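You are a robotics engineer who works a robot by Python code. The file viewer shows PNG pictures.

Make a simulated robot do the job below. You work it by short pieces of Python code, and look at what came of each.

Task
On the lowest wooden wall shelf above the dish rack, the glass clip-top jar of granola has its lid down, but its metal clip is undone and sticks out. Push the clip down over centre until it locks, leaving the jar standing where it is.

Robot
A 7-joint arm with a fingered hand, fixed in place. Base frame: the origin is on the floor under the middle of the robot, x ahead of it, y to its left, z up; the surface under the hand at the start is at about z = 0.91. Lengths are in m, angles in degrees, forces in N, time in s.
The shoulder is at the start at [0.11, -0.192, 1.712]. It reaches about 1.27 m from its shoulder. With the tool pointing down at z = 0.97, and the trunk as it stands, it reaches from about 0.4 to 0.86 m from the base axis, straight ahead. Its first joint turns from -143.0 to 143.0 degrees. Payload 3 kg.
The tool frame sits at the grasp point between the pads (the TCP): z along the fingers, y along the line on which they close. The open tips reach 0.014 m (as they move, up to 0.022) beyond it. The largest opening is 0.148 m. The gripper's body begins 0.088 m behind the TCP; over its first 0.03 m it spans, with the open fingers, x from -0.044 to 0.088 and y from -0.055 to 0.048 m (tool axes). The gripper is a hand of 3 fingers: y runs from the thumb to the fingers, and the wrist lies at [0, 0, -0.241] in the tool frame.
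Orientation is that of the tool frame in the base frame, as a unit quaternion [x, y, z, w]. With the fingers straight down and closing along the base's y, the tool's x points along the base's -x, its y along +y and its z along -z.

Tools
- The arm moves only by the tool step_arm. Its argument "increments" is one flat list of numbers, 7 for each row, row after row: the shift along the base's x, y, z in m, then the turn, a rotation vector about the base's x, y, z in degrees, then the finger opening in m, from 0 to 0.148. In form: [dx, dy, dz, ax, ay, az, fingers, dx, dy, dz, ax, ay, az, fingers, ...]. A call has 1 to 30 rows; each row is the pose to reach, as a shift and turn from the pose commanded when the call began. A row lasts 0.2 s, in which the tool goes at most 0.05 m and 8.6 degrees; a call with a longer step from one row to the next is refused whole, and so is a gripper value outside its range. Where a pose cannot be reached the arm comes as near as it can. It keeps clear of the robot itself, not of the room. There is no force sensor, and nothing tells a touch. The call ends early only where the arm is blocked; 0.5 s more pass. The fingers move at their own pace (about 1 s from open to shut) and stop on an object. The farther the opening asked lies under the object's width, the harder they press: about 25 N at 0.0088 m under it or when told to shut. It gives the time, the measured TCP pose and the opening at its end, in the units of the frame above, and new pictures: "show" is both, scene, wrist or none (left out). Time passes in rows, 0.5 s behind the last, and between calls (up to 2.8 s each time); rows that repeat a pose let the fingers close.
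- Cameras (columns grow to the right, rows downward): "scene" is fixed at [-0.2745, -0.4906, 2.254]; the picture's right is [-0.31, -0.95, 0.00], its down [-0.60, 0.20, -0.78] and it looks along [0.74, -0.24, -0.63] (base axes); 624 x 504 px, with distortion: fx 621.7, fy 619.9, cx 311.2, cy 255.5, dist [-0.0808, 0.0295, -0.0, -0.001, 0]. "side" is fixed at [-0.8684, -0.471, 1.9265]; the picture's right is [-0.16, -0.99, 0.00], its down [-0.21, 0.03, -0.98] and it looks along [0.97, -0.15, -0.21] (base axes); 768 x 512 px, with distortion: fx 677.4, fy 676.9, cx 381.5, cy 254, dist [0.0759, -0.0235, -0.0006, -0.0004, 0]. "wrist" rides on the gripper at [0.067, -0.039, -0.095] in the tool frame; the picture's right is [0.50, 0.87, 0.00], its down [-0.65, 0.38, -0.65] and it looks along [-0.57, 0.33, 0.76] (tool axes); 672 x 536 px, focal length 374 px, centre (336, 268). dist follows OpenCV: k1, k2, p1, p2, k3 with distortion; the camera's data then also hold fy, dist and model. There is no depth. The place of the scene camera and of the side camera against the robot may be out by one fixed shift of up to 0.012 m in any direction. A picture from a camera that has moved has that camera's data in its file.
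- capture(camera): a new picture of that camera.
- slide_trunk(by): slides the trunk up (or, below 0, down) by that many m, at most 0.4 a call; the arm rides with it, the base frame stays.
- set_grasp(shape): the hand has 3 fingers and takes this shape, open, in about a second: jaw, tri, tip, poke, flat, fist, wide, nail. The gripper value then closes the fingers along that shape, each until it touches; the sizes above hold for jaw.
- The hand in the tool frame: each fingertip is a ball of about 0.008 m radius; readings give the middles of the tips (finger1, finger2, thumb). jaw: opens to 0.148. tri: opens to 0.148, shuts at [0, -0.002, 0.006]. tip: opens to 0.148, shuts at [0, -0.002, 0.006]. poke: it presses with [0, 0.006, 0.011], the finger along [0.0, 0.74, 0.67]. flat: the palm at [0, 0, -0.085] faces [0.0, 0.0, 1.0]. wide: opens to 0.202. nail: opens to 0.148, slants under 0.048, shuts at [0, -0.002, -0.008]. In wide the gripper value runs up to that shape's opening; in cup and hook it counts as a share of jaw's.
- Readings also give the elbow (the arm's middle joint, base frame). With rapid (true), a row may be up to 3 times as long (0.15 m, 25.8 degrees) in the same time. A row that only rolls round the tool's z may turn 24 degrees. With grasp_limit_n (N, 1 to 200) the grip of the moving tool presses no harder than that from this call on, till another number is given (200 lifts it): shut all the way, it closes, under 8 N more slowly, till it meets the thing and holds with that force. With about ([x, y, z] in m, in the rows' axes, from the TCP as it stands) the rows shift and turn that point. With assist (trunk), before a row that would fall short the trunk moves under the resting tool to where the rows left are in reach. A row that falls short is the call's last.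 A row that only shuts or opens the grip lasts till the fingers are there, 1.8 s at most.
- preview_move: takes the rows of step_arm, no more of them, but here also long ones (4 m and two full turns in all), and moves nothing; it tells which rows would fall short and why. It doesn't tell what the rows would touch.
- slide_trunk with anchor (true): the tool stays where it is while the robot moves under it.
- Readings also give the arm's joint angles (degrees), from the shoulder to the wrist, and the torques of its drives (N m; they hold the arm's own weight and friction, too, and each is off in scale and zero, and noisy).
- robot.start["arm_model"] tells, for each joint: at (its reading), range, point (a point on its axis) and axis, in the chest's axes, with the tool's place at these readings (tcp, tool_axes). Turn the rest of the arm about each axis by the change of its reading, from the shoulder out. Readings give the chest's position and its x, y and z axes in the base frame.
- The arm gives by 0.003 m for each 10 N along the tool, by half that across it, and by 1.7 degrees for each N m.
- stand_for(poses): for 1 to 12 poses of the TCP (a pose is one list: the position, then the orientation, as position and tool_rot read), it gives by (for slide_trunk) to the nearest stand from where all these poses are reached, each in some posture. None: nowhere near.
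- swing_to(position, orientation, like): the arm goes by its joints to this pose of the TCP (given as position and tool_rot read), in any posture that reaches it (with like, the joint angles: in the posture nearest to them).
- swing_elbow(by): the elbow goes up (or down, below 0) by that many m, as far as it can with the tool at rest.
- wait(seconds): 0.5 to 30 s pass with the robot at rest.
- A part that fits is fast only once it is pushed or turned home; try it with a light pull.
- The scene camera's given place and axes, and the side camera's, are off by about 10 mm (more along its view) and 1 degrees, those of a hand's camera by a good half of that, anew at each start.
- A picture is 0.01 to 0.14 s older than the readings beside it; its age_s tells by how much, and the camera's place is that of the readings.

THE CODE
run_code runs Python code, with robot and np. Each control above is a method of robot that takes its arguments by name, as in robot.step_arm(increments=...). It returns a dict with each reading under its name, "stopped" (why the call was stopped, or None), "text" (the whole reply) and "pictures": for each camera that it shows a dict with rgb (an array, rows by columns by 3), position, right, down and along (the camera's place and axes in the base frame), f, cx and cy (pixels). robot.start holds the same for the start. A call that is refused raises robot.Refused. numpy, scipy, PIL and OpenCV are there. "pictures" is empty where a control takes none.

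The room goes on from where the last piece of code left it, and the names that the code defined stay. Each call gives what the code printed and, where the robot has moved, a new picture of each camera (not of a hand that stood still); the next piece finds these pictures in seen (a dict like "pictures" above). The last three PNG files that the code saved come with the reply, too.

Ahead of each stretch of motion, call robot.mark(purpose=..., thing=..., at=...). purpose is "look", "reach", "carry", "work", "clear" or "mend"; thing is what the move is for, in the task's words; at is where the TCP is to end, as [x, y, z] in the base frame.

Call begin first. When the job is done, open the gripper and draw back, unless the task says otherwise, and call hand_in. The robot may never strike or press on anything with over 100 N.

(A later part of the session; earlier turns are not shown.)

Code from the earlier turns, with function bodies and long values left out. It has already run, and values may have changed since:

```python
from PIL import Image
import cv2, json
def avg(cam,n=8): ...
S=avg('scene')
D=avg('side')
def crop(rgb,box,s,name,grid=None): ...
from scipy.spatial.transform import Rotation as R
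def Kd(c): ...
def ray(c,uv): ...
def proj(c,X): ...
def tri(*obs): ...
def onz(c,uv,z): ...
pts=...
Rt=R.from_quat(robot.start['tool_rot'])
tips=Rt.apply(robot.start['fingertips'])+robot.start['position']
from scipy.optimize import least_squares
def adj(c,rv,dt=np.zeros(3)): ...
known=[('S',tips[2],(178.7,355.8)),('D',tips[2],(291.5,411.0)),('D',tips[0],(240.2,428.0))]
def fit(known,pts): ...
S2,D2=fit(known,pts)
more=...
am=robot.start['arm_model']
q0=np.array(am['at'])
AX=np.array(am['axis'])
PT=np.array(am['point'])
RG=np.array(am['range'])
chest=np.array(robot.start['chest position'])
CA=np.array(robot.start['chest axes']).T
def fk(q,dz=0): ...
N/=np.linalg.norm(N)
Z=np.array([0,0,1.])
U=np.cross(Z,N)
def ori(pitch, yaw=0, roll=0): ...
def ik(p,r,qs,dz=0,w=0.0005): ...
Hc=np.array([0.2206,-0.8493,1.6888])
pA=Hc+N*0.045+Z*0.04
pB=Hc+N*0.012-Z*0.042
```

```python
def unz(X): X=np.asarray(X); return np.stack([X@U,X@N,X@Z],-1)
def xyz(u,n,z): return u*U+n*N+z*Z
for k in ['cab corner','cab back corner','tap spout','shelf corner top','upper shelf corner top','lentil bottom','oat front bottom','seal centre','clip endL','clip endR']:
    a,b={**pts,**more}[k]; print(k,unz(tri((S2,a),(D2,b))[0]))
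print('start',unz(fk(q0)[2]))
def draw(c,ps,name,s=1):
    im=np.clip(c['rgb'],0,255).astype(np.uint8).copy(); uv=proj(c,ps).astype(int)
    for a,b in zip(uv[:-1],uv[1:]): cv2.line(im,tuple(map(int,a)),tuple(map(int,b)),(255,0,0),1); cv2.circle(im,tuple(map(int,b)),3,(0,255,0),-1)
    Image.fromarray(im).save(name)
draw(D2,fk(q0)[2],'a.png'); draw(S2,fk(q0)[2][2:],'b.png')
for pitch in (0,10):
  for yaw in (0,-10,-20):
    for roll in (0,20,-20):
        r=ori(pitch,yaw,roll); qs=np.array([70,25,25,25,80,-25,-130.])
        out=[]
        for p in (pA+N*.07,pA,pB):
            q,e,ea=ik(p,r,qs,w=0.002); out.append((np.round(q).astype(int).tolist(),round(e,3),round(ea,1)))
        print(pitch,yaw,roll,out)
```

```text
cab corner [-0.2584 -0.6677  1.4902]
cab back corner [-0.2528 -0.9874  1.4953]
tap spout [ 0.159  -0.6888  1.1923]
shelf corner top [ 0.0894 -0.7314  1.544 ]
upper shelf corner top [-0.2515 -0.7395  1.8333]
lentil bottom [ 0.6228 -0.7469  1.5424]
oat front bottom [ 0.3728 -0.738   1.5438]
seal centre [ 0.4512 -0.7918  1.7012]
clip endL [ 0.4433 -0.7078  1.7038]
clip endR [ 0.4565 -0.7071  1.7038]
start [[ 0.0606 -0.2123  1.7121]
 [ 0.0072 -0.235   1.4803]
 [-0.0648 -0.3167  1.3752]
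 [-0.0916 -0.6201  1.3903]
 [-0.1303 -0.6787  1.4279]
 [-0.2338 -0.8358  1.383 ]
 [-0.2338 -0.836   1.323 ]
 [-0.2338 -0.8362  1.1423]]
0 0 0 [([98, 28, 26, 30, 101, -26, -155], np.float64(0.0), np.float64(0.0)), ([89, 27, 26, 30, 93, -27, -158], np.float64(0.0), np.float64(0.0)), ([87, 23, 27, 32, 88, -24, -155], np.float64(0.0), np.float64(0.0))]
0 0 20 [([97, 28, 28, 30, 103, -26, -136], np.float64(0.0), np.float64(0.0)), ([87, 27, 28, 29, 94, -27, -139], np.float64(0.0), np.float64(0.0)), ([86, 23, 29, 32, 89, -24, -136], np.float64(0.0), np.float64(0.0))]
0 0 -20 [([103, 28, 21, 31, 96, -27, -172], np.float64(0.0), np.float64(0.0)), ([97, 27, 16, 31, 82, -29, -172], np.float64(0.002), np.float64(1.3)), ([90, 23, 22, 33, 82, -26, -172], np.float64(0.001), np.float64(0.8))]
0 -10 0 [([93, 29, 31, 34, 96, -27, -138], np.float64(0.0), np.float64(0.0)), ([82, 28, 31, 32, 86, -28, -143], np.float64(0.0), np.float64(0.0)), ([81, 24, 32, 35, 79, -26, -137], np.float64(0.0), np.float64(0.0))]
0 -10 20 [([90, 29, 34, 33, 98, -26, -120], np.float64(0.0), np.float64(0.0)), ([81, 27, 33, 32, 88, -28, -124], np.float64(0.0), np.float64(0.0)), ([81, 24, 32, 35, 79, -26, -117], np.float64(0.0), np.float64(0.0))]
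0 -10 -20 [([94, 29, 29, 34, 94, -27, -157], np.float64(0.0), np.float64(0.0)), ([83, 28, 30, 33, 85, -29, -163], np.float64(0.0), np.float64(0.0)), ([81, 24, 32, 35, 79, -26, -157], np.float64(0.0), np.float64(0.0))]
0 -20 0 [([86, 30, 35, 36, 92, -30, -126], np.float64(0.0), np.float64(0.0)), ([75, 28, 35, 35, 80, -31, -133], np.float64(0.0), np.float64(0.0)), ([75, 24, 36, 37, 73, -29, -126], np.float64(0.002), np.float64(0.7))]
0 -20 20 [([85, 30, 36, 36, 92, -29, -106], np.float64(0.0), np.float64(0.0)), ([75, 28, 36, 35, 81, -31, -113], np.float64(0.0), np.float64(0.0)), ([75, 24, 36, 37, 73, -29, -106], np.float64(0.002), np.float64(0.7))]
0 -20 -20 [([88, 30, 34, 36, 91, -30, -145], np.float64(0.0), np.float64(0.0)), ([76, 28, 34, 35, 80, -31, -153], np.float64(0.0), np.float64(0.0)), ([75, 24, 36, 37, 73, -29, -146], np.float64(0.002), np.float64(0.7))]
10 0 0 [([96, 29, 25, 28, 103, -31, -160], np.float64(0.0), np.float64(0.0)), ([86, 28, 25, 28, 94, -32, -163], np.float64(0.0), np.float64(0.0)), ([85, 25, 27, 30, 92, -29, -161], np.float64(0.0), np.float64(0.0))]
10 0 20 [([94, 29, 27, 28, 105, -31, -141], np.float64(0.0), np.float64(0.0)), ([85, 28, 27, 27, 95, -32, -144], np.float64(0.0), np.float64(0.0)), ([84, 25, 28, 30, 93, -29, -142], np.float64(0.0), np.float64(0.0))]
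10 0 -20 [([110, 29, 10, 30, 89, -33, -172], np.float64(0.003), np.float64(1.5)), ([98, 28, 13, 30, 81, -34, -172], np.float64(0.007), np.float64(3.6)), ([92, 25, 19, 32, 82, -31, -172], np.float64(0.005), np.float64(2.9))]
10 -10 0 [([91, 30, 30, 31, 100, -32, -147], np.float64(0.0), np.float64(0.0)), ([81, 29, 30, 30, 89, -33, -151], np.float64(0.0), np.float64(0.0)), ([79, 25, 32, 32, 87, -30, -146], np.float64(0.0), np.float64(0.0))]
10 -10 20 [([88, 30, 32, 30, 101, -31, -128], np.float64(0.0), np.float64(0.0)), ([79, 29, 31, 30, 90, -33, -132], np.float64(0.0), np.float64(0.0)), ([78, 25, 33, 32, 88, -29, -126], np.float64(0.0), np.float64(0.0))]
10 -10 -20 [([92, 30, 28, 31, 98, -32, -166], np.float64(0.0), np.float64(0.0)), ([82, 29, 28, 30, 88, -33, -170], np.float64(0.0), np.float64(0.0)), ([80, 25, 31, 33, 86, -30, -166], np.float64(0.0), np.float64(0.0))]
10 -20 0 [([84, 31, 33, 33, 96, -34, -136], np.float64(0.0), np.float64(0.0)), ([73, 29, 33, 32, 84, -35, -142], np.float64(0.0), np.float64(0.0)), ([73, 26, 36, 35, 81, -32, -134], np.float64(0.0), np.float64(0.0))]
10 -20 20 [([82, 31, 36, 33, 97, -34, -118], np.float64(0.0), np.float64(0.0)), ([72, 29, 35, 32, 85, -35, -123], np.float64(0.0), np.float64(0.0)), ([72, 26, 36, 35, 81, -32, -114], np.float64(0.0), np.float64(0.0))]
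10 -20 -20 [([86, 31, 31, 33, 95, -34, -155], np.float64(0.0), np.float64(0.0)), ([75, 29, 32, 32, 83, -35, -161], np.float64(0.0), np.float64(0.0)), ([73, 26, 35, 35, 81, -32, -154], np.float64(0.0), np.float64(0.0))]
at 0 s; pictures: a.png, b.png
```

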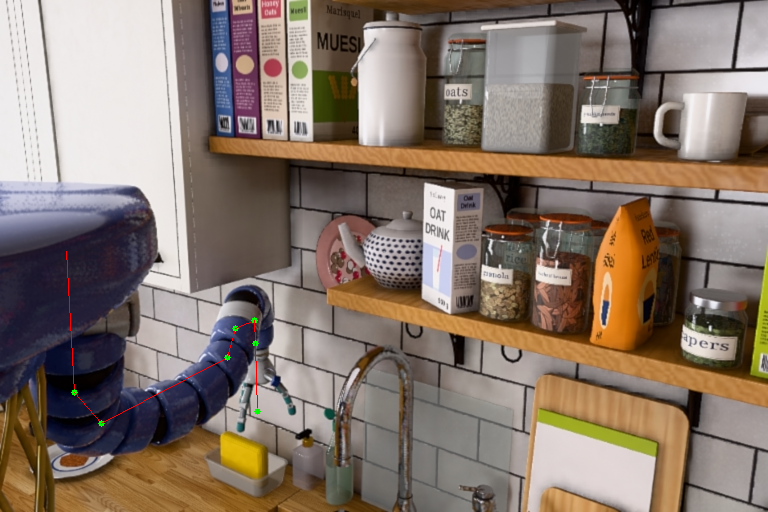

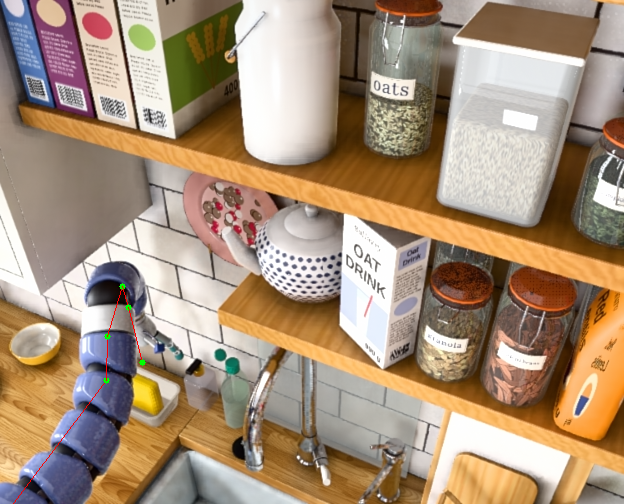

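```python
boxes=[((-1.5,-1.1,1.49),(-.25,-.645,2.5)),((.09,-1.1,1.46),(2,-.73,2.5)),((-.25,-1.1,1.79),(2,-.735,2.5)),((.12,-1.1,.9),(.21,-.665,1.43)),((-.15,-1.1,.9),(.1,-.88,1.16)),((-2,-1.1,0),(2,0,1.04)),((.35,-1.1,0),(2,-.4,1.22))]
BL=np.array([b[0] for b in boxes]);BH=np.array([b[1] for b in boxes])
def spheres(q):
    p,Rm,ps=fk(q); L=[];rad=[]
    for a,b,r,n in((2,3,.085,3),(3,4,.08,1),(4,5,.075,3)):
        for t in np.arange(1,n+1)/n: L.append(ps[a]+(ps[b]-ps[a])*t);rad.append(r)
    rad[-1]=.09
    for t,r in(((0,0,-.17),.05),((0,0,-.1),.06),((0,0,-.04),.065),((0,0,0),.02),((.067,-.039,-.095),.03)):
        L.append(p+Rm@np.array(t));rad.append(r)
    return np.array(L),np.array(rad),p,Rm
def clear(q):
    L,rad,p,Rm=spheres(q); W=unz(L)[:,None,:]
    d=np.linalg.norm(np.maximum(0,np.maximum(BL-W,W-BH)),axis=2)+np.minimum(0,np.max(np.maximum(BL-W,W-BH),axis=2))-rad[:,None]
    body=np.hypot(L[4:,0],L[4:,1])-rad[4:]-np.interp(L[4:,2],[1.2,1.65],[.25,.33])
    return d,body,p,Rm
rW=ori(5,-10,0)
pV=xyz(0.450,-0.635,1.735)
qV,e,ea=ik(pV,rW,np.array([85,28,29,30,92,-30,-145.]),w=0.002); print(qV,e,ea)
Kn=14; sc=np.linalg.norm(AX,axis=1)
def full(x): return np.vstack([q0,x.reshape(-1,7),qV])
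def res(x):
    Q=full(x); r=[(np.radians(np.diff(Q,2,axis=0))*sc*1.5).ravel(),(np.radians(np.diff(Q,axis=0))*sc*.25).ravel()]
    ps=[]
    for i,q in enumerate(Q):
        d,b,p,Rm=clear(q); ps.append(p)
        m=min(.07,.015+.02*i)
        if 0<i<len(Q)-1: r+=[np.maximum(0,m-d).ravel()*25,np.maximum(0,.04-b)*15]
    ps=np.array(ps); r+=[(np.diff(ps,2,axis=0)*6).ravel(),(np.diff(ps,axis=0)*2).ravel()]
    return np.concatenate(r)
x0=np.array([q0+(qV-q0)*t for t in np.linspace(0,1,Kn+2)[1:-1]])
x0[:,1]=np.maximum(x0[:,1],np.minimum(33,q0[1]+4*np.arange(1,Kn+1)))
lo=np.tile(RG[:,0]+[5,2,2,2,5,0.0,8],Kn);hi=np.tile(RG[:,1]-[5,2,0.5,2,5,2,8],Kn)
sol=least_squares(res,np.clip(x0.ravel(),lo+.01,hi-.01),bounds=(lo,hi),max_nfev=40)
Q=full(sol.x)
for q in Q:
    d,b,p,Rm=clear(q); print(np.round(q).astype(int),unz(p).round(3),'z',unz(Rm[:,2]).round(2),'wrist',unz(fk(q)[2][5]).round(2),'clr',d.min().round(3),np.unravel_index(d.argmin(),d.shape)[1],b.min().round(3))
```

```text
[  91.8989   29.6239   30.3244   31.83     98.7828  -29.4989 -143.779 ] 4.643990741681142e-08 1.1046208811229501e-05
[ -22   14   36   15   52  -39 -101] [-0.234 -0.836  1.142] z [ 0. -0. -1.] wrist [-0.23 -0.84  1.38] clr 0.018 0 0.387
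[ -16   19   35   13   40  -38 -107] [-0.149 -0.927  1.218] z [-0.07 -0.15 -0.99] wrist [-0.13 -0.89  1.46] clr 0.031 0 0.4
[ -14   21   35   13   27  -36 -112] [-0.094 -0.987  1.284] z [-0.   -0.35 -0.94] wrist [-0.09 -0.9   1.51] clr 0.067 0 0.397
[ -13   23   34   14   18  -34 -118] [-0.07  -1.024  1.349] z [ 0.08 -0.52 -0.85] wrist [-0.09 -0.9   1.55] clr 0.071 0 0.388
[ -13   22   34   17   18  -36 -124] [-0.078 -1.035  1.42 ] z [ 0.09 -0.64 -0.76] wrist [-0.1  -0.88  1.6 ] clr 0.061 0 0.369
[  -8   22   35   24   34  -39 -129] [-0.123 -0.997  1.502] z [-0.04 -0.76 -0.65] wrist [-0.11 -0.81  1.66] clr 0.034 1 0.325
[  19   28   35   35   90  -39 -134] [-0.092 -0.811  1.613] z [-0.37 -0.84 -0.4 ] wrist [-0.   -0.61  1.71] clr 0.023 1 0.189
[  34   34   34   35  121  -36 -140] [-0.057 -0.681  1.63 ] z [-0.53 -0.73 -0.44] wrist [ 0.07 -0.51  1.74] clr 0.067 1 0.091
[  47   35   33   34  136  -33 -143] [-0.012 -0.609  1.631] z [-0.6  -0.64 -0.48] wrist [ 0.13 -0.45  1.75] clr 0.098 1 0.054
[  59   35   32   33  142  -32 -146] [ 0.039 -0.575  1.636] z [-0.6  -0.64 -0.48] wrist [ 0.18 -0.42  1.75] clr 0.118 1 0.04
[  71   34   32   32  143  -31 -147] [ 0.096 -0.567  1.647] z [-0.55 -0.71 -0.45] wrist [ 0.23 -0.4   1.76] clr 0.126 1 0.039
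[  79   34   32   32  140  -30 -147] [ 0.16  -0.574  1.662] z [-0.45 -0.8  -0.4 ] wrist [ 0.27 -0.38  1.76] clr 0.123 1 0.045
[  86   33   32   32  133  -30 -147] [ 0.229 -0.588  1.68 ] z [-0.31 -0.89 -0.33] wrist [ 0.3  -0.37  1.76] clr 0.113 1 0.06
[  90   32   32   32  124  -30 -146] [ 0.301 -0.605  1.698] z [-0.15 -0.95 -0.26] wrist [ 0.34 -0.38  1.76] clr 0.099 1 0.084
[  91   31   31   32  112  -30 -145] [ 0.376 -0.621  1.717] z [ 0.01 -0.98 -0.18] wrist [ 0.37 -0.38  1.76] clr 0.083 1 0.108
[  92   30   30   32   99  -29 -144] [ 0.45  -0.635  1.735] z [ 0.17 -0.98 -0.09] wrist [ 0.41 -0.4   1.76] clr 0.069 1 0.131
at 0 s; pictures: none, as the robot has not moved
```

```python
from scipy.spatial.transform import Slerp
from scipy.interpolate import CubicSpline
boxes.append(((-2,-1.5,0),(2,-.98,2.5)))
BL=np.array([b[0] for b in boxes]);BH=np.array([b[1] for b in boxes])
r0=R.from_quat(robot.start['tool_rot']); p0=np.array(robot.start['position'])
Kn=18
ts=np.linspace(0,1,Kn+2)
Wp=CubicSpline([0,.3,.55,.8,1],[[-.234,-.836,1.383],[-.13,-.60,1.42],[.03,-.49,1.58],[.25,-.42,1.72],[.41,-.40,1.757]])
sl=Slerp([0,1],R.concatenate([r0,rW]))
q=q0.copy(); X0=[]
for t in ts[1:-1]:
    r=sl(np.clip((t-.15)/.85,0,1)**1.3); w=xyz(*Wp(t)); p=w+r.apply([0,0,.241])
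    q,e,ea=ik(p,r,q,w=0.02); X0.append(q); d,b,_,_=clear(q)
    print(np.round(q).astype(int),unz(p).round(3),round(e,3),round(ea,1),d.min().round(3),b.min().round(3))
X0=np.array(X0)
```

```text
[-11  11  36  22  73 -39 -79] [-0.222 -0.782  1.127] 0.01 5.3 0.031 0.355
[ -5  10  36  26  82 -39 -67] [-0.207 -0.735  1.122] 0.009 6.3 -0.011 0.328
[  0  10  36  29  89 -39 -58] [-0.19  -0.693  1.127] 0.01 7.3 -0.038 0.303
[  5  11  36  32  96 -39 -50] [-0.165 -0.665  1.141] 0.01 9.2 -0.048 0.279
[ 10  12  36  35 103 -39 -44] [-0.136 -0.644  1.163] 0.011 11.4 -0.048 0.248
[ 16  15  36  37 112 -39 -41] [-0.103 -0.629  1.191] 0.01 13.4 -0.048 0.214
[ 22  17  36  37 121 -39 -44] [-0.067 -0.619  1.226] 0.01 16.7 -0.034 0.203
[ 29  20  36  37 128 -39 -49] [-0.028 -0.613  1.265] 0.013 19.9 0.013 0.186
[ 36  23  36  37 135 -39 -54] [ 0.013 -0.61   1.309] 0.016 21.6 0.039 0.163
[ 43  26  36  37 141 -39 -61] [ 0.058 -0.609  1.355] 0.019 21.3 0.008 0.134
[ 50  29  36  37 143 -39 -68] [ 0.105 -0.609  1.402] 0.02 19.0 0.007 0.103
[ 57  32  36  37 143 -39 -77] [ 0.154 -0.611  1.451] 0.018 15.0 0.033 0.077
[ 63  34  36  37 140 -39 -85] [ 0.204 -0.613  1.499] 0.013 10.0 0.065 0.064
[ 67  35  36  37 134 -39 -93] [ 0.253 -0.616  1.547] 0.006 4.6 0.081 0.059
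[  71   34   36   36  126  -39 -103] [ 0.301 -0.62   1.592] 0.0 0.2 0.078 0.066
[  79   33   35   35  118  -37 -115] [ 0.345 -0.624  1.635] 0.0 0.0 0.076 0.083
[  85   32   34   34  110  -34 -126] [ 0.386 -0.628  1.674] 0.0 0.0 0.074 0.096
[  88   31   32   33  104  -32 -136] [ 0.422 -0.632  1.708] 0.0 0.0 0.071 0.114
at 0 s; pictures: none, as the robot has not moved
```

```python
import time
boxes[5]=((-2,-1.1,0),(2,0,1.0))
BL=np.array([b[0] for b in boxes]);BH=np.array([b[1] for b in boxes])
def res(x):
    Q=full(x); dq=np.radians(np.diff(Q,axis=0))*sc
    r=[(np.diff(dq,axis=0)*3).ravel(),(dq*.8).ravel()]
    ps=[]
    for i,q in enumerate(Q):
        d,b,p,Rm=clear(q); ps.append(p)
        m=min(.06,.018+.012*i)
        if 0<i<len(Q)-1: r+=[np.maximum(0,m-d).ravel()*15,np.maximum(0,.06-b)*15]
    ps=np.array(ps); r+=[(np.diff(ps,2,axis=0)*15).ravel(),(np.diff(ps,axis=0)*4).ravel()]
    return np.concatenate(r)
from scipy.sparse import lil_matrix
lo=np.tile(RG[:,0]+[5,2,2,2,5,1.0,8],Kn);hi=np.tile(RG[:,1]-[5,1.5,0.5,1.5,5,2,8],Kn)
t0=time.time()
sol=least_squares(res,np.clip(X0.ravel(),lo+.01,hi-.01),bounds=(lo,hi),max_nfev=35); print(time.time()-t0,sol.cost)
Q=full(sol.x)
def show(Q):
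  for q in Q:
    d,b,p,Rm=clear(q); print(np.round(q).astype(int),unz(p).round(3),'z',unz(Rm[:,2]).round(2),'wrist',unz(fk(q)[2][5]).round(2),'clr',d.min().round(3),[int(a) for a in np.unravel_index(d.argmin(),d.shape)],b.min().round(3))
show(Q)
```

```text
37.93873620033264 5.298182920251924
[ -22   14   36   15   52  -39 -101] [-0.234 -0.836  1.142] z [ 0. -0. -1.] wrist [-0.23 -0.84  1.38] clr 0.018 [6, 0] 0.387
[ -19   11   35   18   69  -38 -103] [-0.286 -0.774  1.101] z [-0.12  0.04 -0.99] wrist [-0.26 -0.79  1.34] clr 0.06 [6, 0] 0.369
[ -18    9   35   22   81  -38 -106] [-0.309 -0.687  1.081] z [-0.14  0.13 -0.98] wrist [-0.27 -0.72  1.32] clr 0.055 [9, 5] 0.34
[ -17    8   35   25   92  -38 -108] [-0.306 -0.592  1.074] z [-0.11  0.22 -0.97] wrist [-0.28 -0.65  1.31] clr 0.048 [9, 5] 0.304
[ -15    7   35   29  103  -38 -110] [-0.274 -0.507  1.074] z [-0.08  0.31 -0.95] wrist [-0.25 -0.58  1.3 ] clr 0.045 [2, 3] 0.27
[  -6    7   35   32  114  -36 -112] [-0.212 -0.444  1.083] z [-0.12  0.44 -0.89] wrist [-0.18 -0.55  1.3 ] clr -0.011 [2, 3] 0.191
[  14    6   35   34  127  -33 -114] [-0.129 -0.414  1.112] z [-0.32  0.55 -0.78] wrist [-0.05 -0.55  1.3 ] clr -0.008 [3, 3] 0.137
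[  33    8   35   35  139  -32 -117] [-0.056 -0.414  1.163] z [-0.48  0.5  -0.72] wrist [ 0.06 -0.54  1.34] clr 0.014 [2, 6] 0.121
[  50   11   35   35  149  -32 -119] [ 0.003 -0.429  1.218] z [-0.61  0.39 -0.69] wrist [ 0.15 -0.52  1.39] clr 0.039 [2, 6] 0.123
[  63   14   35   35  154  -32 -121] [ 0.055 -0.448  1.268] z [-0.69  0.21 -0.7 ] wrist [ 0.22 -0.5   1.44] clr 0.072 [1, 6] 0.132
[  73   17   35   35  157  -32 -123] [ 0.103 -0.469  1.314] z [-0.71  0.01 -0.7 ] wrist [ 0.27 -0.47  1.48] clr 0.109 [1, 6] 0.147
[  81   19   35   34  156  -32 -126] [ 0.148 -0.49   1.359] z [-0.68 -0.2  -0.71] wrist [ 0.31 -0.44  1.53] clr 0.118 [9, 3] 0.141
[  86   22   34   33  154  -32 -128] [ 0.19  -0.512  1.403] z [-0.6  -0.39 -0.69] wrist [ 0.34 -0.42  1.57] clr 0.104 [9, 3] 0.129
[  90   24   34   33  149  -31 -130] [ 0.232 -0.533  1.449] z [-0.5  -0.56 -0.66] wrist [ 0.35 -0.4   1.61] clr 0.101 [9, 3] 0.119
[  93   26   33   32  143  -31 -132] [ 0.271 -0.554  1.495] z [-0.38 -0.7  -0.61] wrist [ 0.36 -0.39  1.64] clr 0.117 [9, 3] 0.111
[  94   27   33   32  136  -31 -135] [ 0.309 -0.573  1.542] z [-0.26 -0.81 -0.53] wrist [ 0.37 -0.38  1.67] clr 0.124 [9, 1] 0.111
[  95   28   32   32  128  -30 -137] [ 0.346 -0.592  1.589] z [-0.14 -0.89 -0.44] wrist [ 0.38 -0.38  1.69] clr 0.109 [9, 1] 0.113
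[  95   29   32   32  119  -30 -139] [ 0.382 -0.608  1.637] z [-0.03 -0.94 -0.33] wrist [ 0.39 -0.38  1.72] clr 0.094 [9, 1] 0.115
[  94   29   31   32  109  -30 -142] [ 0.417 -0.623  1.686] z [ 0.08 -0.97 -0.21] wrist [ 0.4  -0.39  1.74] clr 0.081 [9, 1] 0.121
[  92   30   30   32   99  -29 -144] [ 0.45  -0.635  1.735] z [ 0.17 -0.98 -0.09] wrist [ 0.41 -0.4   1.76] clr 0.069 [9, 1] 0.131
at 0 s; pictures: none, as the robot has not moved
```

```python
for i in (0,3,5,6,7,8,10,14,19):
    ps=unz(fk(Q[i])[2]); print(i,ps[1:6].round(2).tolist(), np.hypot(*(ps[1:6,:2]-ps[0,:2]).T).round(2))
def rows_from(poses,pc,rc,w):
    out=[]
    for p,r in poses: out+=list(p-pc)+list(np.degrees((r*rc.inv()).as_rotvec()))+[w]
    return [float(a) for a in out]
poses=[(fk(q)[0],R.from_matrix(fk(q)[1])) for q in Q[1:]]
pv=robot.preview_move(increments=rows_from(poses,p0,r0,0.148)); print(pv)
crop(D['rgb'],(300,320,520,512),5,'a.png',20)
crop(S['rgb'],(200,320,420,504),5,'b.png',20)
```

```text
0 [[0.01, -0.24, 1.48], [-0.06, -0.32, 1.38], [-0.09, -0.62, 1.39], [-0.13, -0.68, 1.43], [-0.23, -0.84, 1.38]] [0.06 0.16 0.44 0.5  0.69]
3 [[0.01, -0.24, 1.48], [-0.02, -0.31, 1.35], [-0.02, -0.61, 1.31], [-0.09, -0.63, 1.35], [-0.28, -0.65, 1.31]] [0.06 0.13 0.41 0.44 0.55]
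5 [[0.02, -0.25, 1.48], [0.01, -0.32, 1.34], [0.07, -0.61, 1.29], [-0.0, -0.61, 1.33], [-0.18, -0.55, 1.3]] [0.06 0.12 0.4  0.4  0.42]
6 [[0.03, -0.26, 1.48], [0.05, -0.33, 1.34], [0.2, -0.58, 1.29], [0.13, -0.59, 1.32], [-0.05, -0.55, 1.3]] [0.06 0.11 0.4  0.39 0.35]
7 [[0.05, -0.27, 1.48], [0.08, -0.34, 1.35], [0.32, -0.53, 1.31], [0.25, -0.55, 1.35], [0.06, -0.54, 1.34]] [0.06 0.13 0.41 0.39 0.32]
8 [[0.07, -0.27, 1.48], [0.12, -0.34, 1.36], [0.4, -0.47, 1.34], [0.34, -0.5, 1.39], [0.15, -0.52, 1.39]] [0.06 0.14 0.42 0.4  0.32]
10 [[0.09, -0.26, 1.48], [0.18, -0.34, 1.39], [0.49, -0.34, 1.41], [0.45, -0.38, 1.47], [0.27, -0.47, 1.48]] [0.06 0.17 0.44 0.42 0.33]
14 [[0.1, -0.25, 1.48], [0.24, -0.31, 1.45], [0.51, -0.21, 1.53], [0.48, -0.24, 1.6], [0.36, -0.39, 1.64]] [0.06 0.2  0.45 0.42 0.35]
19 [[0.1, -0.25, 1.48], [0.24, -0.31, 1.48], [0.51, -0.23, 1.59], [0.47, -0.24, 1.65], [0.41, -0.4, 1.76]] [0.06 0.21 0.45 0.41 0.39]
{'stopped': None, 'text': 'every row is in reach\nfingertips at the last pose, as now bent (base frame): [[0.078, -0.809, 1.695], [0.194, -0.727, 1.695], [0.143, -0.776, 1.817]]', 'every row is in reach': '', 'fingertips at the last pose, as now bent (base frame)': [[0.078, -0.809, 1.695], [0.194, -0.727, 1.695], [0.143, -0.776, 1.817]], 'pictures': {}}
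at 0 s; pictures: scene, wrist, side, a.png, b.png
```

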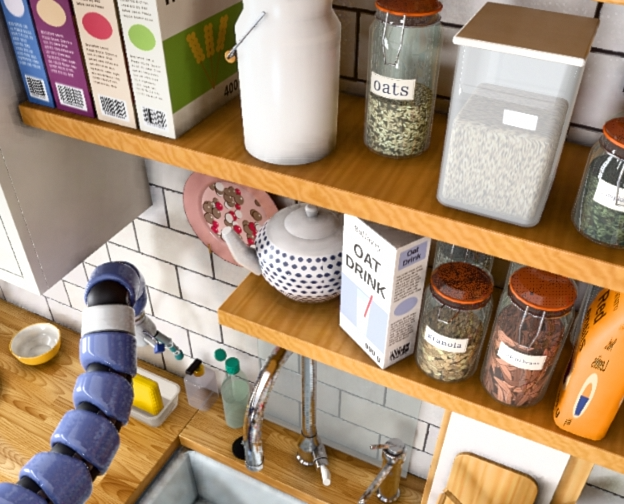

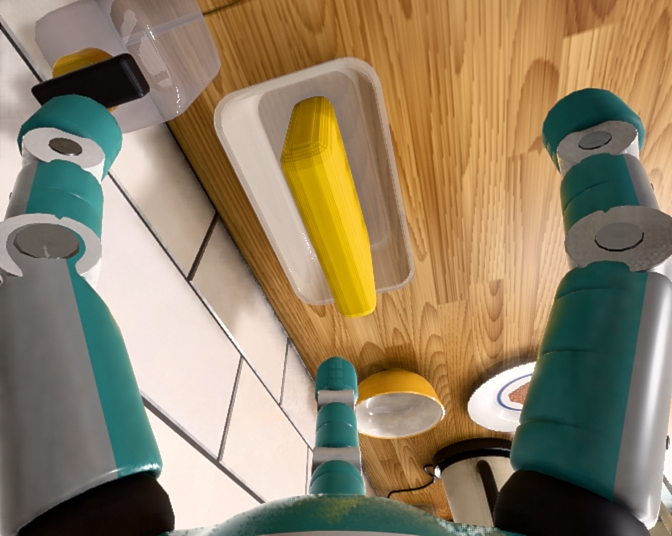

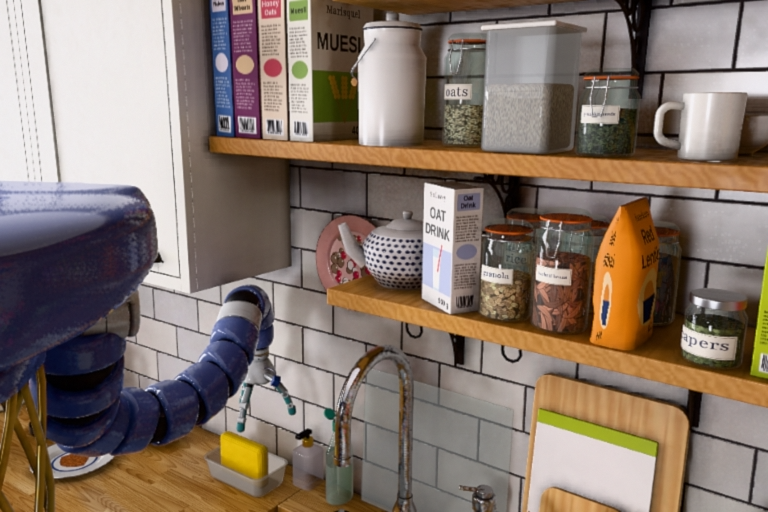

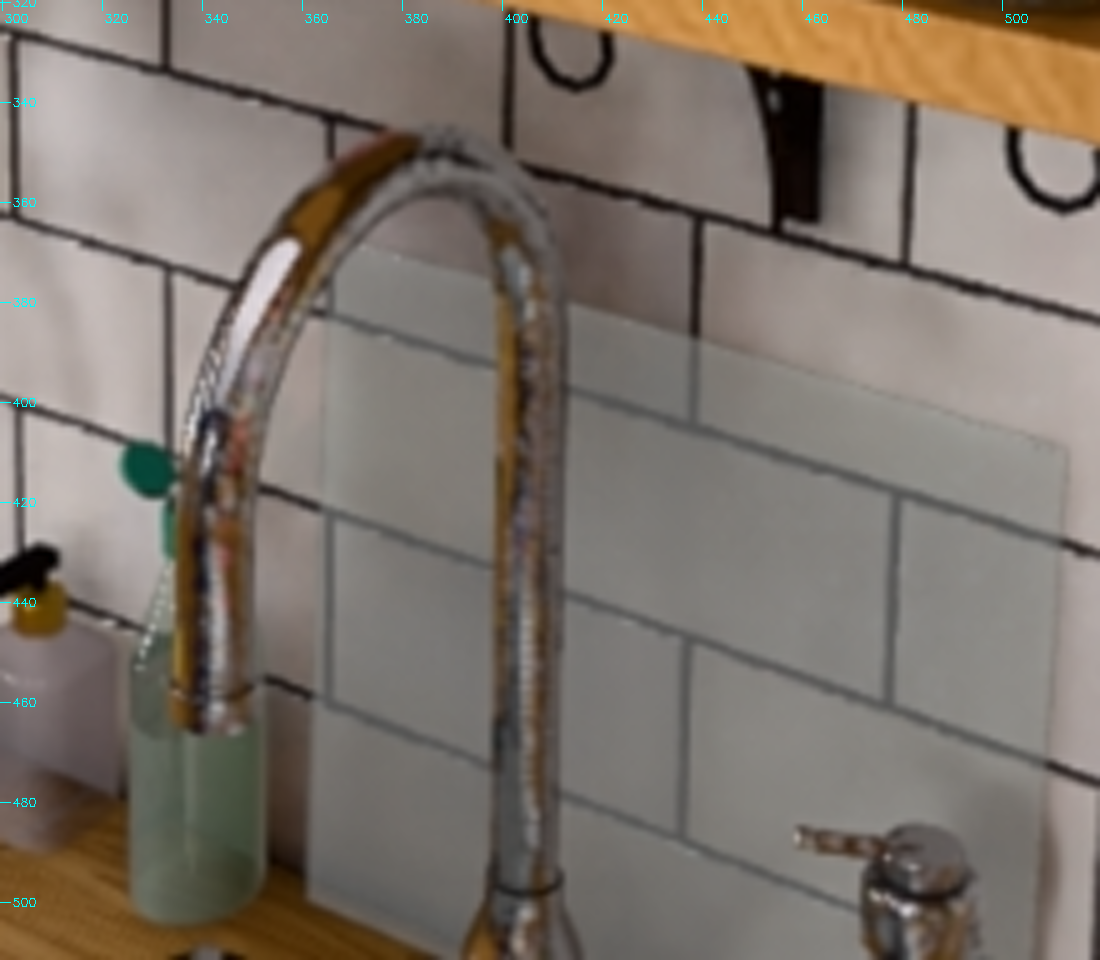

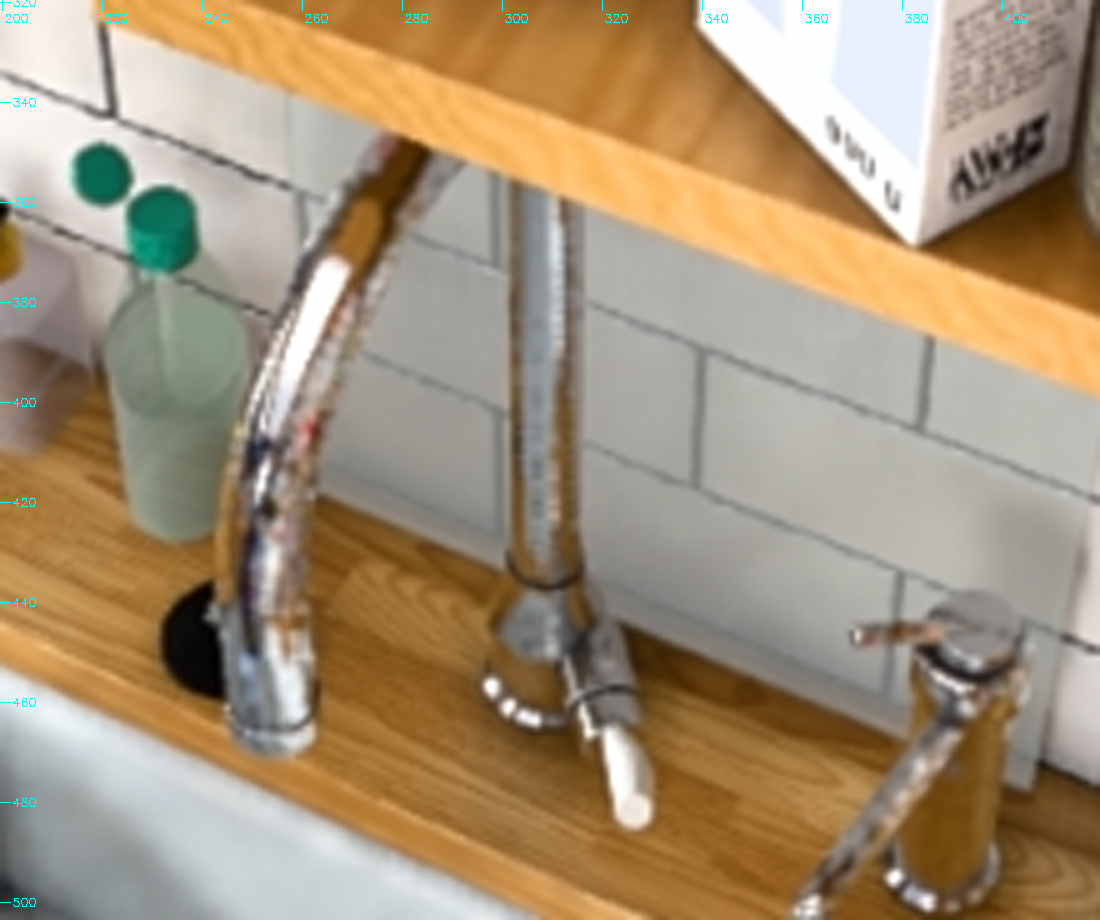

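```python
nh=np.round(sc).astype(int); UA=AX/sc[:,None]
# arm direction after each joint at the start
dirs=[None]*7; d=UA[0].copy(); HP=[];HA=[];HJ=[]
for i in range(7):
    ds=[]
    for k in range(nh[i]):
        d=R.from_rotvec(UA[i]*np.radians(q0[i])).apply(d); ds.append(d)
    ps=[PT[i]]
    for k in range(nh[i]-2,-1,-1): ps.insert(0,ps[0]-0.08*ds[k])
    for p in ps: HP.append(p);HA.append(UA[i]);HJ.append(i)
HP=np.array(HP);HA=np.array(HA);HJ=np.array(HJ)
print(np.linalg.norm(np.diff(HP,axis=0),axis=1), d)
KX=np.array([[[0,-a[2],a[1]],[a[2],0,-a[0]],[-a[1],a[0],0]] for a in HA]); KX2=KX@KX
TA=R.from_matrix(np.array(am['tool_axes']).T).as_matrix(); TC=np.array(am['tcp'])
def fk(q,dz=0):
    th=np.radians((np.asarray(q)-q0)[HJ]); rs=np.eye(3)+np.sin(th)[:,None,None]*KX+(1-np.cos(th))[:,None,None]*KX2
    Rm=np.eye(3); ps=[HP[0]]
    for i in range(len(HP)):
        Rm=Rm@rs[i]; nxt=HP[i+1] if i+1<len(HP) else TC
        ps.append(ps[-1]+Rm@(nxt-HP[i]))
    ps=np.array(ps)@CA.T+chest+[0,0,dz]
    return ps[-1],CA@Rm@TA,ps
draw(D2,fk(q0)[2],'a.png')
for pitch in (0,10,20):
  for yaw in (0,-10,-20):
        r=ori(pitch,yaw,0); qs=np.array([70,25,25,25,80,-25,-130.])
        out=[]
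        for p in (pA+N*.07,pA,pB):
            q,e,ea=ik(p,r,qs,w=0.002); out.append((np.round(q).astype(int).tolist(),float(round(e,3)),float(round(ea,1))))
        print(pitch,yaw,out)
```

```text
[0.0841 0.08   0.08   0.0792 0.08   0.0784 0.08   0.08   0.08   0.0796
 0.0673 0.08   0.08   0.06  ] [ 0.0026 -0.0026 -1.    ]
0 0 [([118, 20, 19, 33, 102, -23, -167], 0.0, 0.0), ([106, 20, 22, 32, 95, -22, -168], 0.0, 0.0), ([103, 16, 23, 33, 91, -20, -172], 0.001, 0.6)]
0 -10 [([119, 20, 22, 36, 92, -22, -151], 0.0, 0.0), ([106, 20, 25, 35, 86, -22, -152], 0.0, 0.0), ([103, 16, 26, 36, 78, -20, -155], 0.0, 0.0)]
0 -20 [([119, 21, 19, 37, 84, -26, -143], 0.009, 4.0), ([106, 21, 27, 37, 76, -24, -138], 0.002, 0.7), ([102, 16, 25, 37, 66, -23, -145], 0.008, 2.5)]
10 0 [([115, 22, 21, 32, 108, -26, -166], 0.0, 0.0), ([103, 22, 23, 31, 101, -27, -168], 0.0, 0.0), ([101, 18, 24, 32, 95, -25, -171], 0.0, 0.0)]
10 -10 [([116, 23, 23, 34, 101, -26, -152], 0.0, 0.0), ([103, 22, 26, 33, 94, -26, -154], 0.0, 0.0), ([101, 18, 27, 35, 87, -24, -155], 0.0, 0.0)]
10 -20 [([117, 24, 25, 37, 95, -27, -137], 0.0, 0.0), ([102, 23, 29, 35, 88, -27, -140], 0.0, 0.0), ([100, 19, 29, 37, 79, -25, -139], 0.0, 0.0)]
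20 0 [([110, 25, 23, 30, 112, -31, -167], 0.0, 0.0), ([98, 25, 25, 29, 103, -32, -169], 0.0, 0.0), ([97, 21, 25, 30, 99, -29, -171], 0.0, 0.0)]
20 -10 [([110, 25, 25, 32, 108, -30, -154], 0.0, 0.0), ([97, 25, 28, 31, 99, -31, -157], 0.0, 0.0), ([97, 21, 28, 33, 94, -28, -157], 0.0, 0.0)]
20 -20 [([110, 26, 28, 34, 104, -31, -142], 0.0, 0.0), ([95, 25, 31, 33, 96, -32, -145], 0.0, 0.0), ([95, 21, 31, 35, 89, -29, -143], 0.0, 0.0)]
at 0 s; pictures: a.png
```

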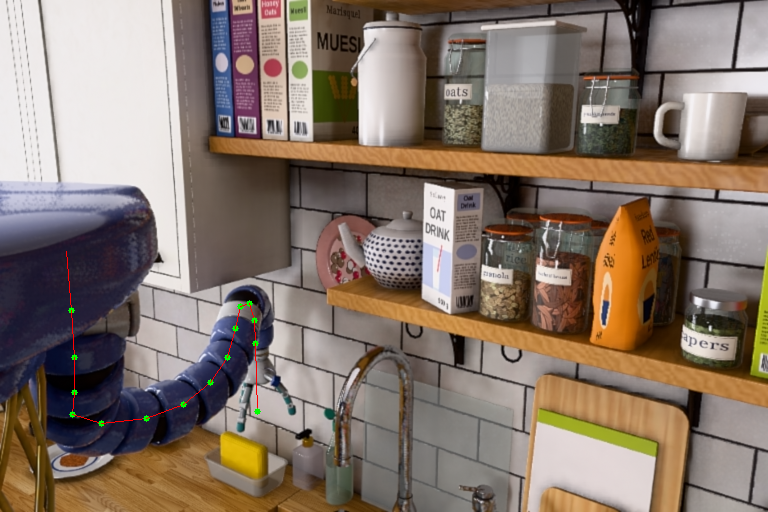

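```python
boxes=[((-1.5,-1.1,1.49),(-.25,-.645,2.5)),((.09,-1.1,1.50),(2,-.73,2.5)),((-.25,-1.1,1.79),(2,-.735,2.5)),((.135,-1.1,1.17),(.185,-.67,1.33)),((.135,-1.1,1.17),(.185,-.72,1.42)),((-.15,-1.1,.9),(.1,-.88,1.16)),((-2,-1.1,0),(2,0,1.02)),((.35,-1.1,0),(2,-.4,1.2)),((-2,-1.5,0),(2,-.98,2.5))]
BL=np.array([b[0] for b in boxes]);BH=np.array([b[1] for b in boxes])
HS=np.array([(0,0,-.13),(0,0,-.09),(0,0,-.04),(0,0,0),(.067,-.039,-.095)]); rad=np.r_[[.055]*3,[.05]*7,.04,.05,.06,.07,.02,.03]
def spheres(q,dz=0):
    p,Rm,ps=fk(q,dz); return np.vstack([ps[4:15],p+HS@Rm.T]),rad,p,Rm
def clear(q,dz=0):
    L,rad,p,Rm=spheres(q,dz); W=unz(L)[:,None,:]; E=np.maximum(BL-W,W-BH)
    d=np.linalg.norm(np.maximum(0,E),axis=2)+np.minimum(0,E.max(2))-rad[:,None]
    body=np.hypot(L[4:,0],L[4:,1])-rad[4:]-np.interp(L[4:,2],[1.2,1.65],[.22,.33])
    return d,body,p,Rm
rW=ori(10,-10,0)
pV=xyz(0.450,-0.640,1.74)
qV,e,ea=ik(pV,rW,np.array([110,24,24,33,100,-27,-152.]),w=0.002); print(qV,e,ea)
Kn=16
def res(x):
    Q=full(x); dq=np.radians(np.diff(Q,axis=0))*sc
    r=[(np.diff(dq,axis=0)*3).ravel(),(dq*.8).ravel()]
    ps=[]
    for i,q in enumerate(Q):
        d,b,p,Rm=clear(q); ps.append(p)
        m=min(.075,.02+.02*i)
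        if 0<i<len(Q)-1: r+=[np.maximum(0,m-d).ravel()*15,np.maximum(0,.05-b)*15]
    ps=np.array(ps); r+=[(np.diff(ps,2,axis=0)*15).ravel(),(np.diff(ps,axis=0)*4).ravel()]
    return np.concatenate(r)
tt=np.linspace(0,1,Kn+2)[1:-1]
X0=np.array([np.interp(tt,[0,.35,.7,1],[q0[j],[0,14,34,33,110,-36,-110][j],[70,20,32,35,130,-32,-135][j],qV[j]]) for j in range(7)]).T
lo=np.tile(RG[:,0]+[5,2,2,2,5,1.0,8],Kn);hi=np.tile(RG[:,1]-[5,1.5,0.5,1.5,5,2,8],Kn)
t0=time.time()
sol=least_squares(res,np.clip(X0.ravel(),lo+.01,hi-.01),bounds=(lo,hi),max_nfev=40); print(time.time()-t0,sol.cost)
Q=full(sol.x)
def show(Q):
  for q in Q:
    d,b,p,Rm=clear(q); print(np.round(q).astype(int),unz(p).round(3),'z',unz(Rm[:,2]).round(2),'elbow',unz(fk(q)[2][9]).round(2),'clr',d.min().round(3),[int(a) for a in np.unravel_index(d.argmin(),d.shape)],b.min().round(3))
show(Q)
```

```text
[ 115.4493   23.3882   23.4273   34.0394  101.4094  -26.1419 -152.2613] 2.773521935105819e-08 1.0240237571787824e-05
25.81488823890686 1.4068566408821812
[ -22   14   36   15   52  -39 -101] [-0.234 -0.836  1.142] z [ 0. -0. -1.] elbow [-0.09 -0.62  1.39] clr 0.013 [8, 0] 0.243
[ -12   12   35   19   66  -38 -101] [-0.24  -0.826  1.153] z [-0.12 -0.07 -0.99] elbow [-0.03 -0.62  1.38] clr 0.037 [13, 5] 0.246
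[  -2   11   35   24   76  -37 -102] [-0.234 -0.8    1.174] z [-0.21 -0.11 -0.97] elbow [ 0.02 -0.61  1.38] clr 0.055 [13, 5] 0.246
[   8   11   35   27   85  -36 -102] [-0.22  -0.767  1.201] z [-0.27 -0.13 -0.95] elbow [ 0.07 -0.6   1.39] clr 0.06 [5, 3] 0.245
[  17   11   35   31   94  -36 -102] [-0.202 -0.733  1.232] z [-0.3  -0.14 -0.94] elbow [ 0.11 -0.59  1.41] clr 0.063 [5, 3] 0.245
[  27   12   35   33  104  -36 -103] [-0.178 -0.701  1.264] z [-0.35 -0.13 -0.93] elbow [ 0.15 -0.59  1.43] clr 0.068 [7, 1] 0.247
[  37   14   33   35  113  -36 -104] [-0.149 -0.671  1.298] z [-0.4  -0.1  -0.91] elbow [ 0.2  -0.57  1.45] clr 0.074 [7, 1] 0.251
[  46   15   32   35  123  -35 -106] [-0.113 -0.645  1.334] z [-0.47 -0.07 -0.88] elbow [ 0.25 -0.56  1.47] clr 0.071 [8, 1] 0.247
[  57   16   30   35  131  -35 -107] [-0.072 -0.624  1.372] z [-0.54 -0.06 -0.84] elbow [ 0.3  -0.53  1.48] clr 0.075 [9, 1] 0.237
[  67   17   28   35  138  -34 -110] [-0.026 -0.609  1.411] z [-0.6  -0.1  -0.79] elbow [ 0.35 -0.5   1.49] clr 0.068 [15, 4] 0.222
[  78   18   26   35  142  -34 -114] [ 0.025 -0.601  1.45 ] z [-0.63 -0.19 -0.75] elbow [ 0.4  -0.45  1.51] clr 0.074 [13, 1] 0.203
[  88   20   25   35  143  -33 -118] [ 0.081 -0.6    1.489] z [-0.62 -0.33 -0.71] elbow [ 0.44 -0.4   1.53] clr 0.073 [13, 1] 0.188
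[  98   21   24   35  142  -32 -123] [ 0.14  -0.603  1.529] z [-0.57 -0.49 -0.66] elbow [ 0.46 -0.34  1.55] clr 0.077 [13, 1] 0.171
[ 105   22   23   35  138  -31 -129] [ 0.201 -0.609  1.569] z [-0.47 -0.65 -0.6 ] elbow [ 0.48 -0.29  1.57] clr 0.077 [13, 1] 0.155
[ 112   23   22   34  132  -30 -134] [ 0.264 -0.616  1.611] z [-0.33 -0.79 -0.52] elbow [ 0.49 -0.24  1.59] clr 0.076 [13, 1] 0.139
[ 115   23   22   34  124  -29 -140] [ 0.327 -0.623  1.653] z [-0.16 -0.89 -0.43] elbow [ 0.49 -0.21  1.59] clr 0.072 [13, 1] 0.127
[ 117   24   23   34  114  -27 -146] [ 0.39  -0.632  1.697] z [ 0.01 -0.95 -0.31] elbow [ 0.49 -0.2   1.6 ] clr 0.066 [13, 1] 0.123
[ 115   23   23   34  101  -26 -152] [ 0.45 -0.64  1.74] z [ 0.17 -0.97 -0.17] elbow [ 0.49 -0.21  1.6 ] clr 0.059 [13, 1] 0.126
at 0 s; pictures: none, as the robot has not moved
```

```python
cs=CubicSpline(np.linspace(0,1,len(Q)),Q)
def pose_at(t):
    p,Rm,_=fk(cs(t)); off=(p0-fk(q0)[0])*(1-t); return p+off,R.from_matrix(Rm)
def ikw(p,r,qs,W):
    def res(q):
        a,b,_=fk(q); return np.r_[(a-p)*10,(R.from_matrix(b)*r.inv()).as_rotvec()*2,W(q,qs)]
    s=least_squares(res,np.clip(qs,RG[:,0]+.01,RG[:,1]-.01),bounds=(RG[:,0],RG[:,1])); return s.x,np.linalg.norm(s.fun[:6])
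mid=RG.mean(1);hf=(RG[:,1]-RG[:,0])/2
for nm,W in (('reading',lambda q,qs:.01*np.radians(q-qs)),('scaled',lambda q,qs:.01*np.radians(q-qs)*sc),('centre',lambda q,qs:np.r_[.01*np.radians(q-qs),.0015*((q-mid)/hf)])):
    q=q0.copy(); print(nm)
    for i,t in enumerate(np.linspace(0,1,35)[1:]):
        p,r=pose_at(t); q,e=ikw(p,r,q,W); d,b,_,_=clear(q)
        if i%3==0 or i==33: print(round(t,2),np.round(q).astype(int),round(e,3),d.min().round(3),[int(a) for a in np.unravel_index(d.argmin(),d.shape)])
poses=[pose_at(t) for t in np.linspace(0,1,29)[1:]]
print(max(np.linalg.norm(a[0]-b[0]) for a,b in zip(poses,poses[1:])),max(np.degrees((a[1]*b[1].inv()).magnitude()) for a,b in zip(poses,poses[1:])))
print(robot.preview_move(increments=rows_from(poses,p0,r0,0.148))['text'])
```

```text
reading
0.03 [ -19   13   36   16   59  -38 -103] 0.0 0.026 [8, 0]
0.12 [  -3   11   36   23   77  -37 -102] 0.0 0.053 [13, 5]
0.21 [  12   11   36   29   90  -36 -103] 0.0 0.059 [5, 3]
0.29 [  27   12   33   33  101  -37 -103] 0.0 0.067 [7, 1]
0.38 [  43   14   28   35  113  -37 -103] 0.0 0.068 [8, 1]
0.47 [  58   16   22   35  124  -38 -103] 0.0 0.074 [9, 1]
0.56 [  74   17   18   35  131  -38 -105] 0.0 0.071 [15, 4]
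0.65 [  89   19   15   35  133  -37 -110] 0.0 0.072 [13, 1]
0.74 [ 104   21   14   35  130  -35 -118] 0.0 0.076 [13, 1]
0.82 [ 113   23   15   34  123  -33 -129] 0.0 0.075 [13, 1]
0.91 [ 117   23   19   34  115  -29 -142] 0.0 0.069 [13, 1]
1.0 [ 115   23   26   34  104  -25 -153] 0.0 0.059 [13, 1]
scaled
0.03 [ -19   13   36   16   59  -38 -103] 0.0 0.026 [8, 0]
0.12 [  -3   11   36   23   77  -37 -102] 0.0 0.053 [13, 5]
0.21 [  12   11   36   29   90  -36 -103] 0.0 0.059 [5, 3]
0.29 [  26   12   36   33  104  -36 -104] 0.0 0.068 [7, 1]
0.38 [  41   14   33   35  118  -35 -105] 0.0 0.07 [8, 1]
0.47 [  56   16   30   35  131  -35 -108] 0.0 0.074 [9, 1]
0.56 [  72   18   27   35  140  -34 -112] 0.0 0.071 [15, 4]
0.65 [  88   20   24   35  142  -33 -118] 0.0 0.072 [13, 1]
0.74 [ 102   21   23   35  139  -32 -126] 0.0 0.076 [13, 1]
0.82 [ 111   23   22   35  132  -30 -134] 0.0 0.075 [13, 1]
0.91 [ 116   23   23   34  120  -28 -143] 0.0 0.069 [13, 1]
1.0 [ 115   23   25   34  103  -25 -153] 0.0 0.059 [13, 1]
centre
0.03 [ -19   13   36   16   59  -38 -103] 0.0 0.026 [8, 0]
0.12 [  -3   11   36   23   76  -37 -102] 0.0 0.053 [13, 5]
0.21 [  13   11   35   29   88  -36 -102] 0.0 0.056 [5, 3]
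0.29 [  28   12   31   33   99  -38 -103] 0.0 0.064 [5, 3]
0.38 [  44   14   25   35  110  -39 -102] 0.0 0.067 [8, 1]
0.47 [  58   16   20   35  122  -39 -102] 0.0 0.074 [9, 1]
0.56 [  74   17   16   35  129  -39 -103] 0.0 0.071 [15, 4]
0.65 [  90   19   12   35  131  -38 -108] 0.0 0.072 [13, 1]
0.74 [ 104   21   11   35  127  -36 -116] 0.0 0.076 [13, 1]
0.82 [ 114   22   12   34  120  -34 -128] 0.0 0.075 [13, 1]
0.91 [ 118   23   16   34  111  -31 -140] 0.0 0.069 [13, 1]
1.0 [ 116   23   22   34   99  -27 -152] 0.0 0.059 [13, 1]
0.04657073920825481 8.707930761315396
every row is in reach
fingertips at the last pose, as now bent (base frame): [[0.08, -0.81, 1.7], [0.196, -0.727, 1.699], [0.15, -0.785, 1.821]]
at 0 s; pictures: scene, wrist, side
```

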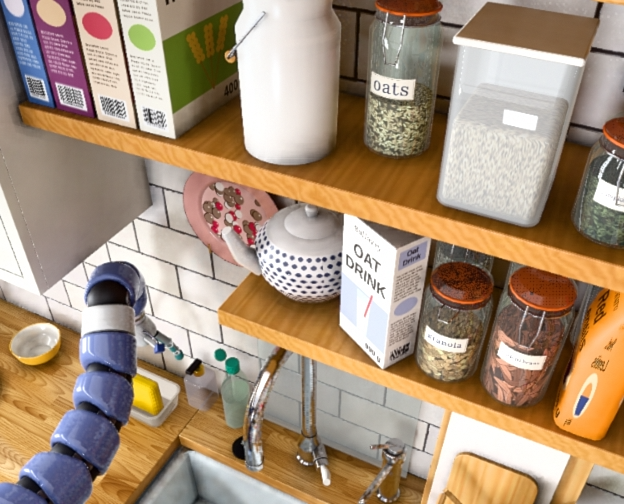

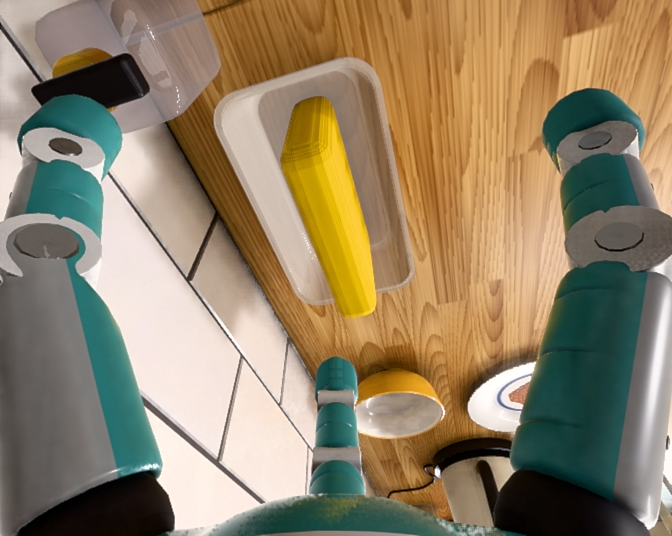

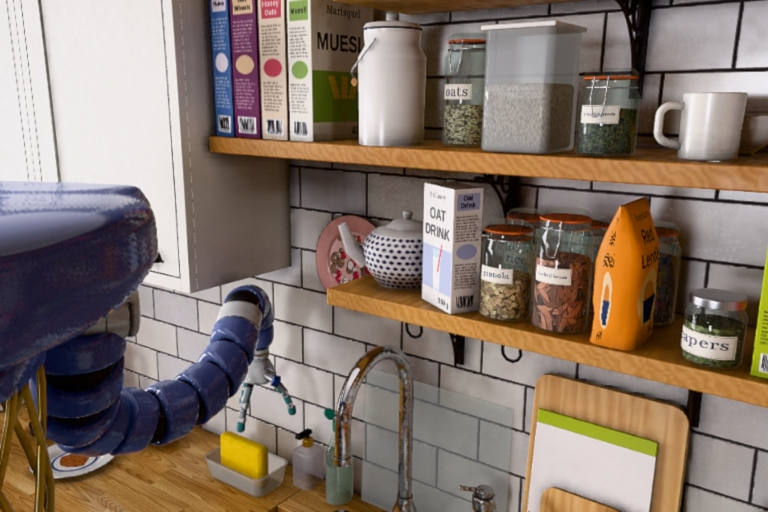

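```python
robot.mark(purpose="reach",thing="metal clip of the granola jar",at=[float(a) for a in pV])
r=robot.set_grasp(shape="poke"); print(r['text'])
```

```text
time_s: 1.6
position: [0.7629, -0.4222, 1.1382]
tool_rot: [0.001, 1.0, 0.001, -0.001]
width: 0.0
shape: poke
fingertips: [[0.0149, 0.0096, -0.0296], [-0.0148, 0.0091, -0.031], [0.0, 0.0032, 0.0052]]
joint angles: [-22.3, 14.4, 36.0, 14.8, 51.9, -39.4, -101.2]
joint torques: [-0.72, 10.84, 11.33, 3.16, -0.15, -0.02, 0.05]
elbow: [0.5094, -0.3709, 1.39]
trunk travel left (down, up): [-0.829, 0.061]
chest position: [0.0014, -0.003, 1.627]
chest axes: [[1.0, 0.0, -0.0018], [0.0, 1.0, 0.0018], [0.0018, -0.0018, 1.0]]
at 2 s; pictures: scene, wrist, side
```

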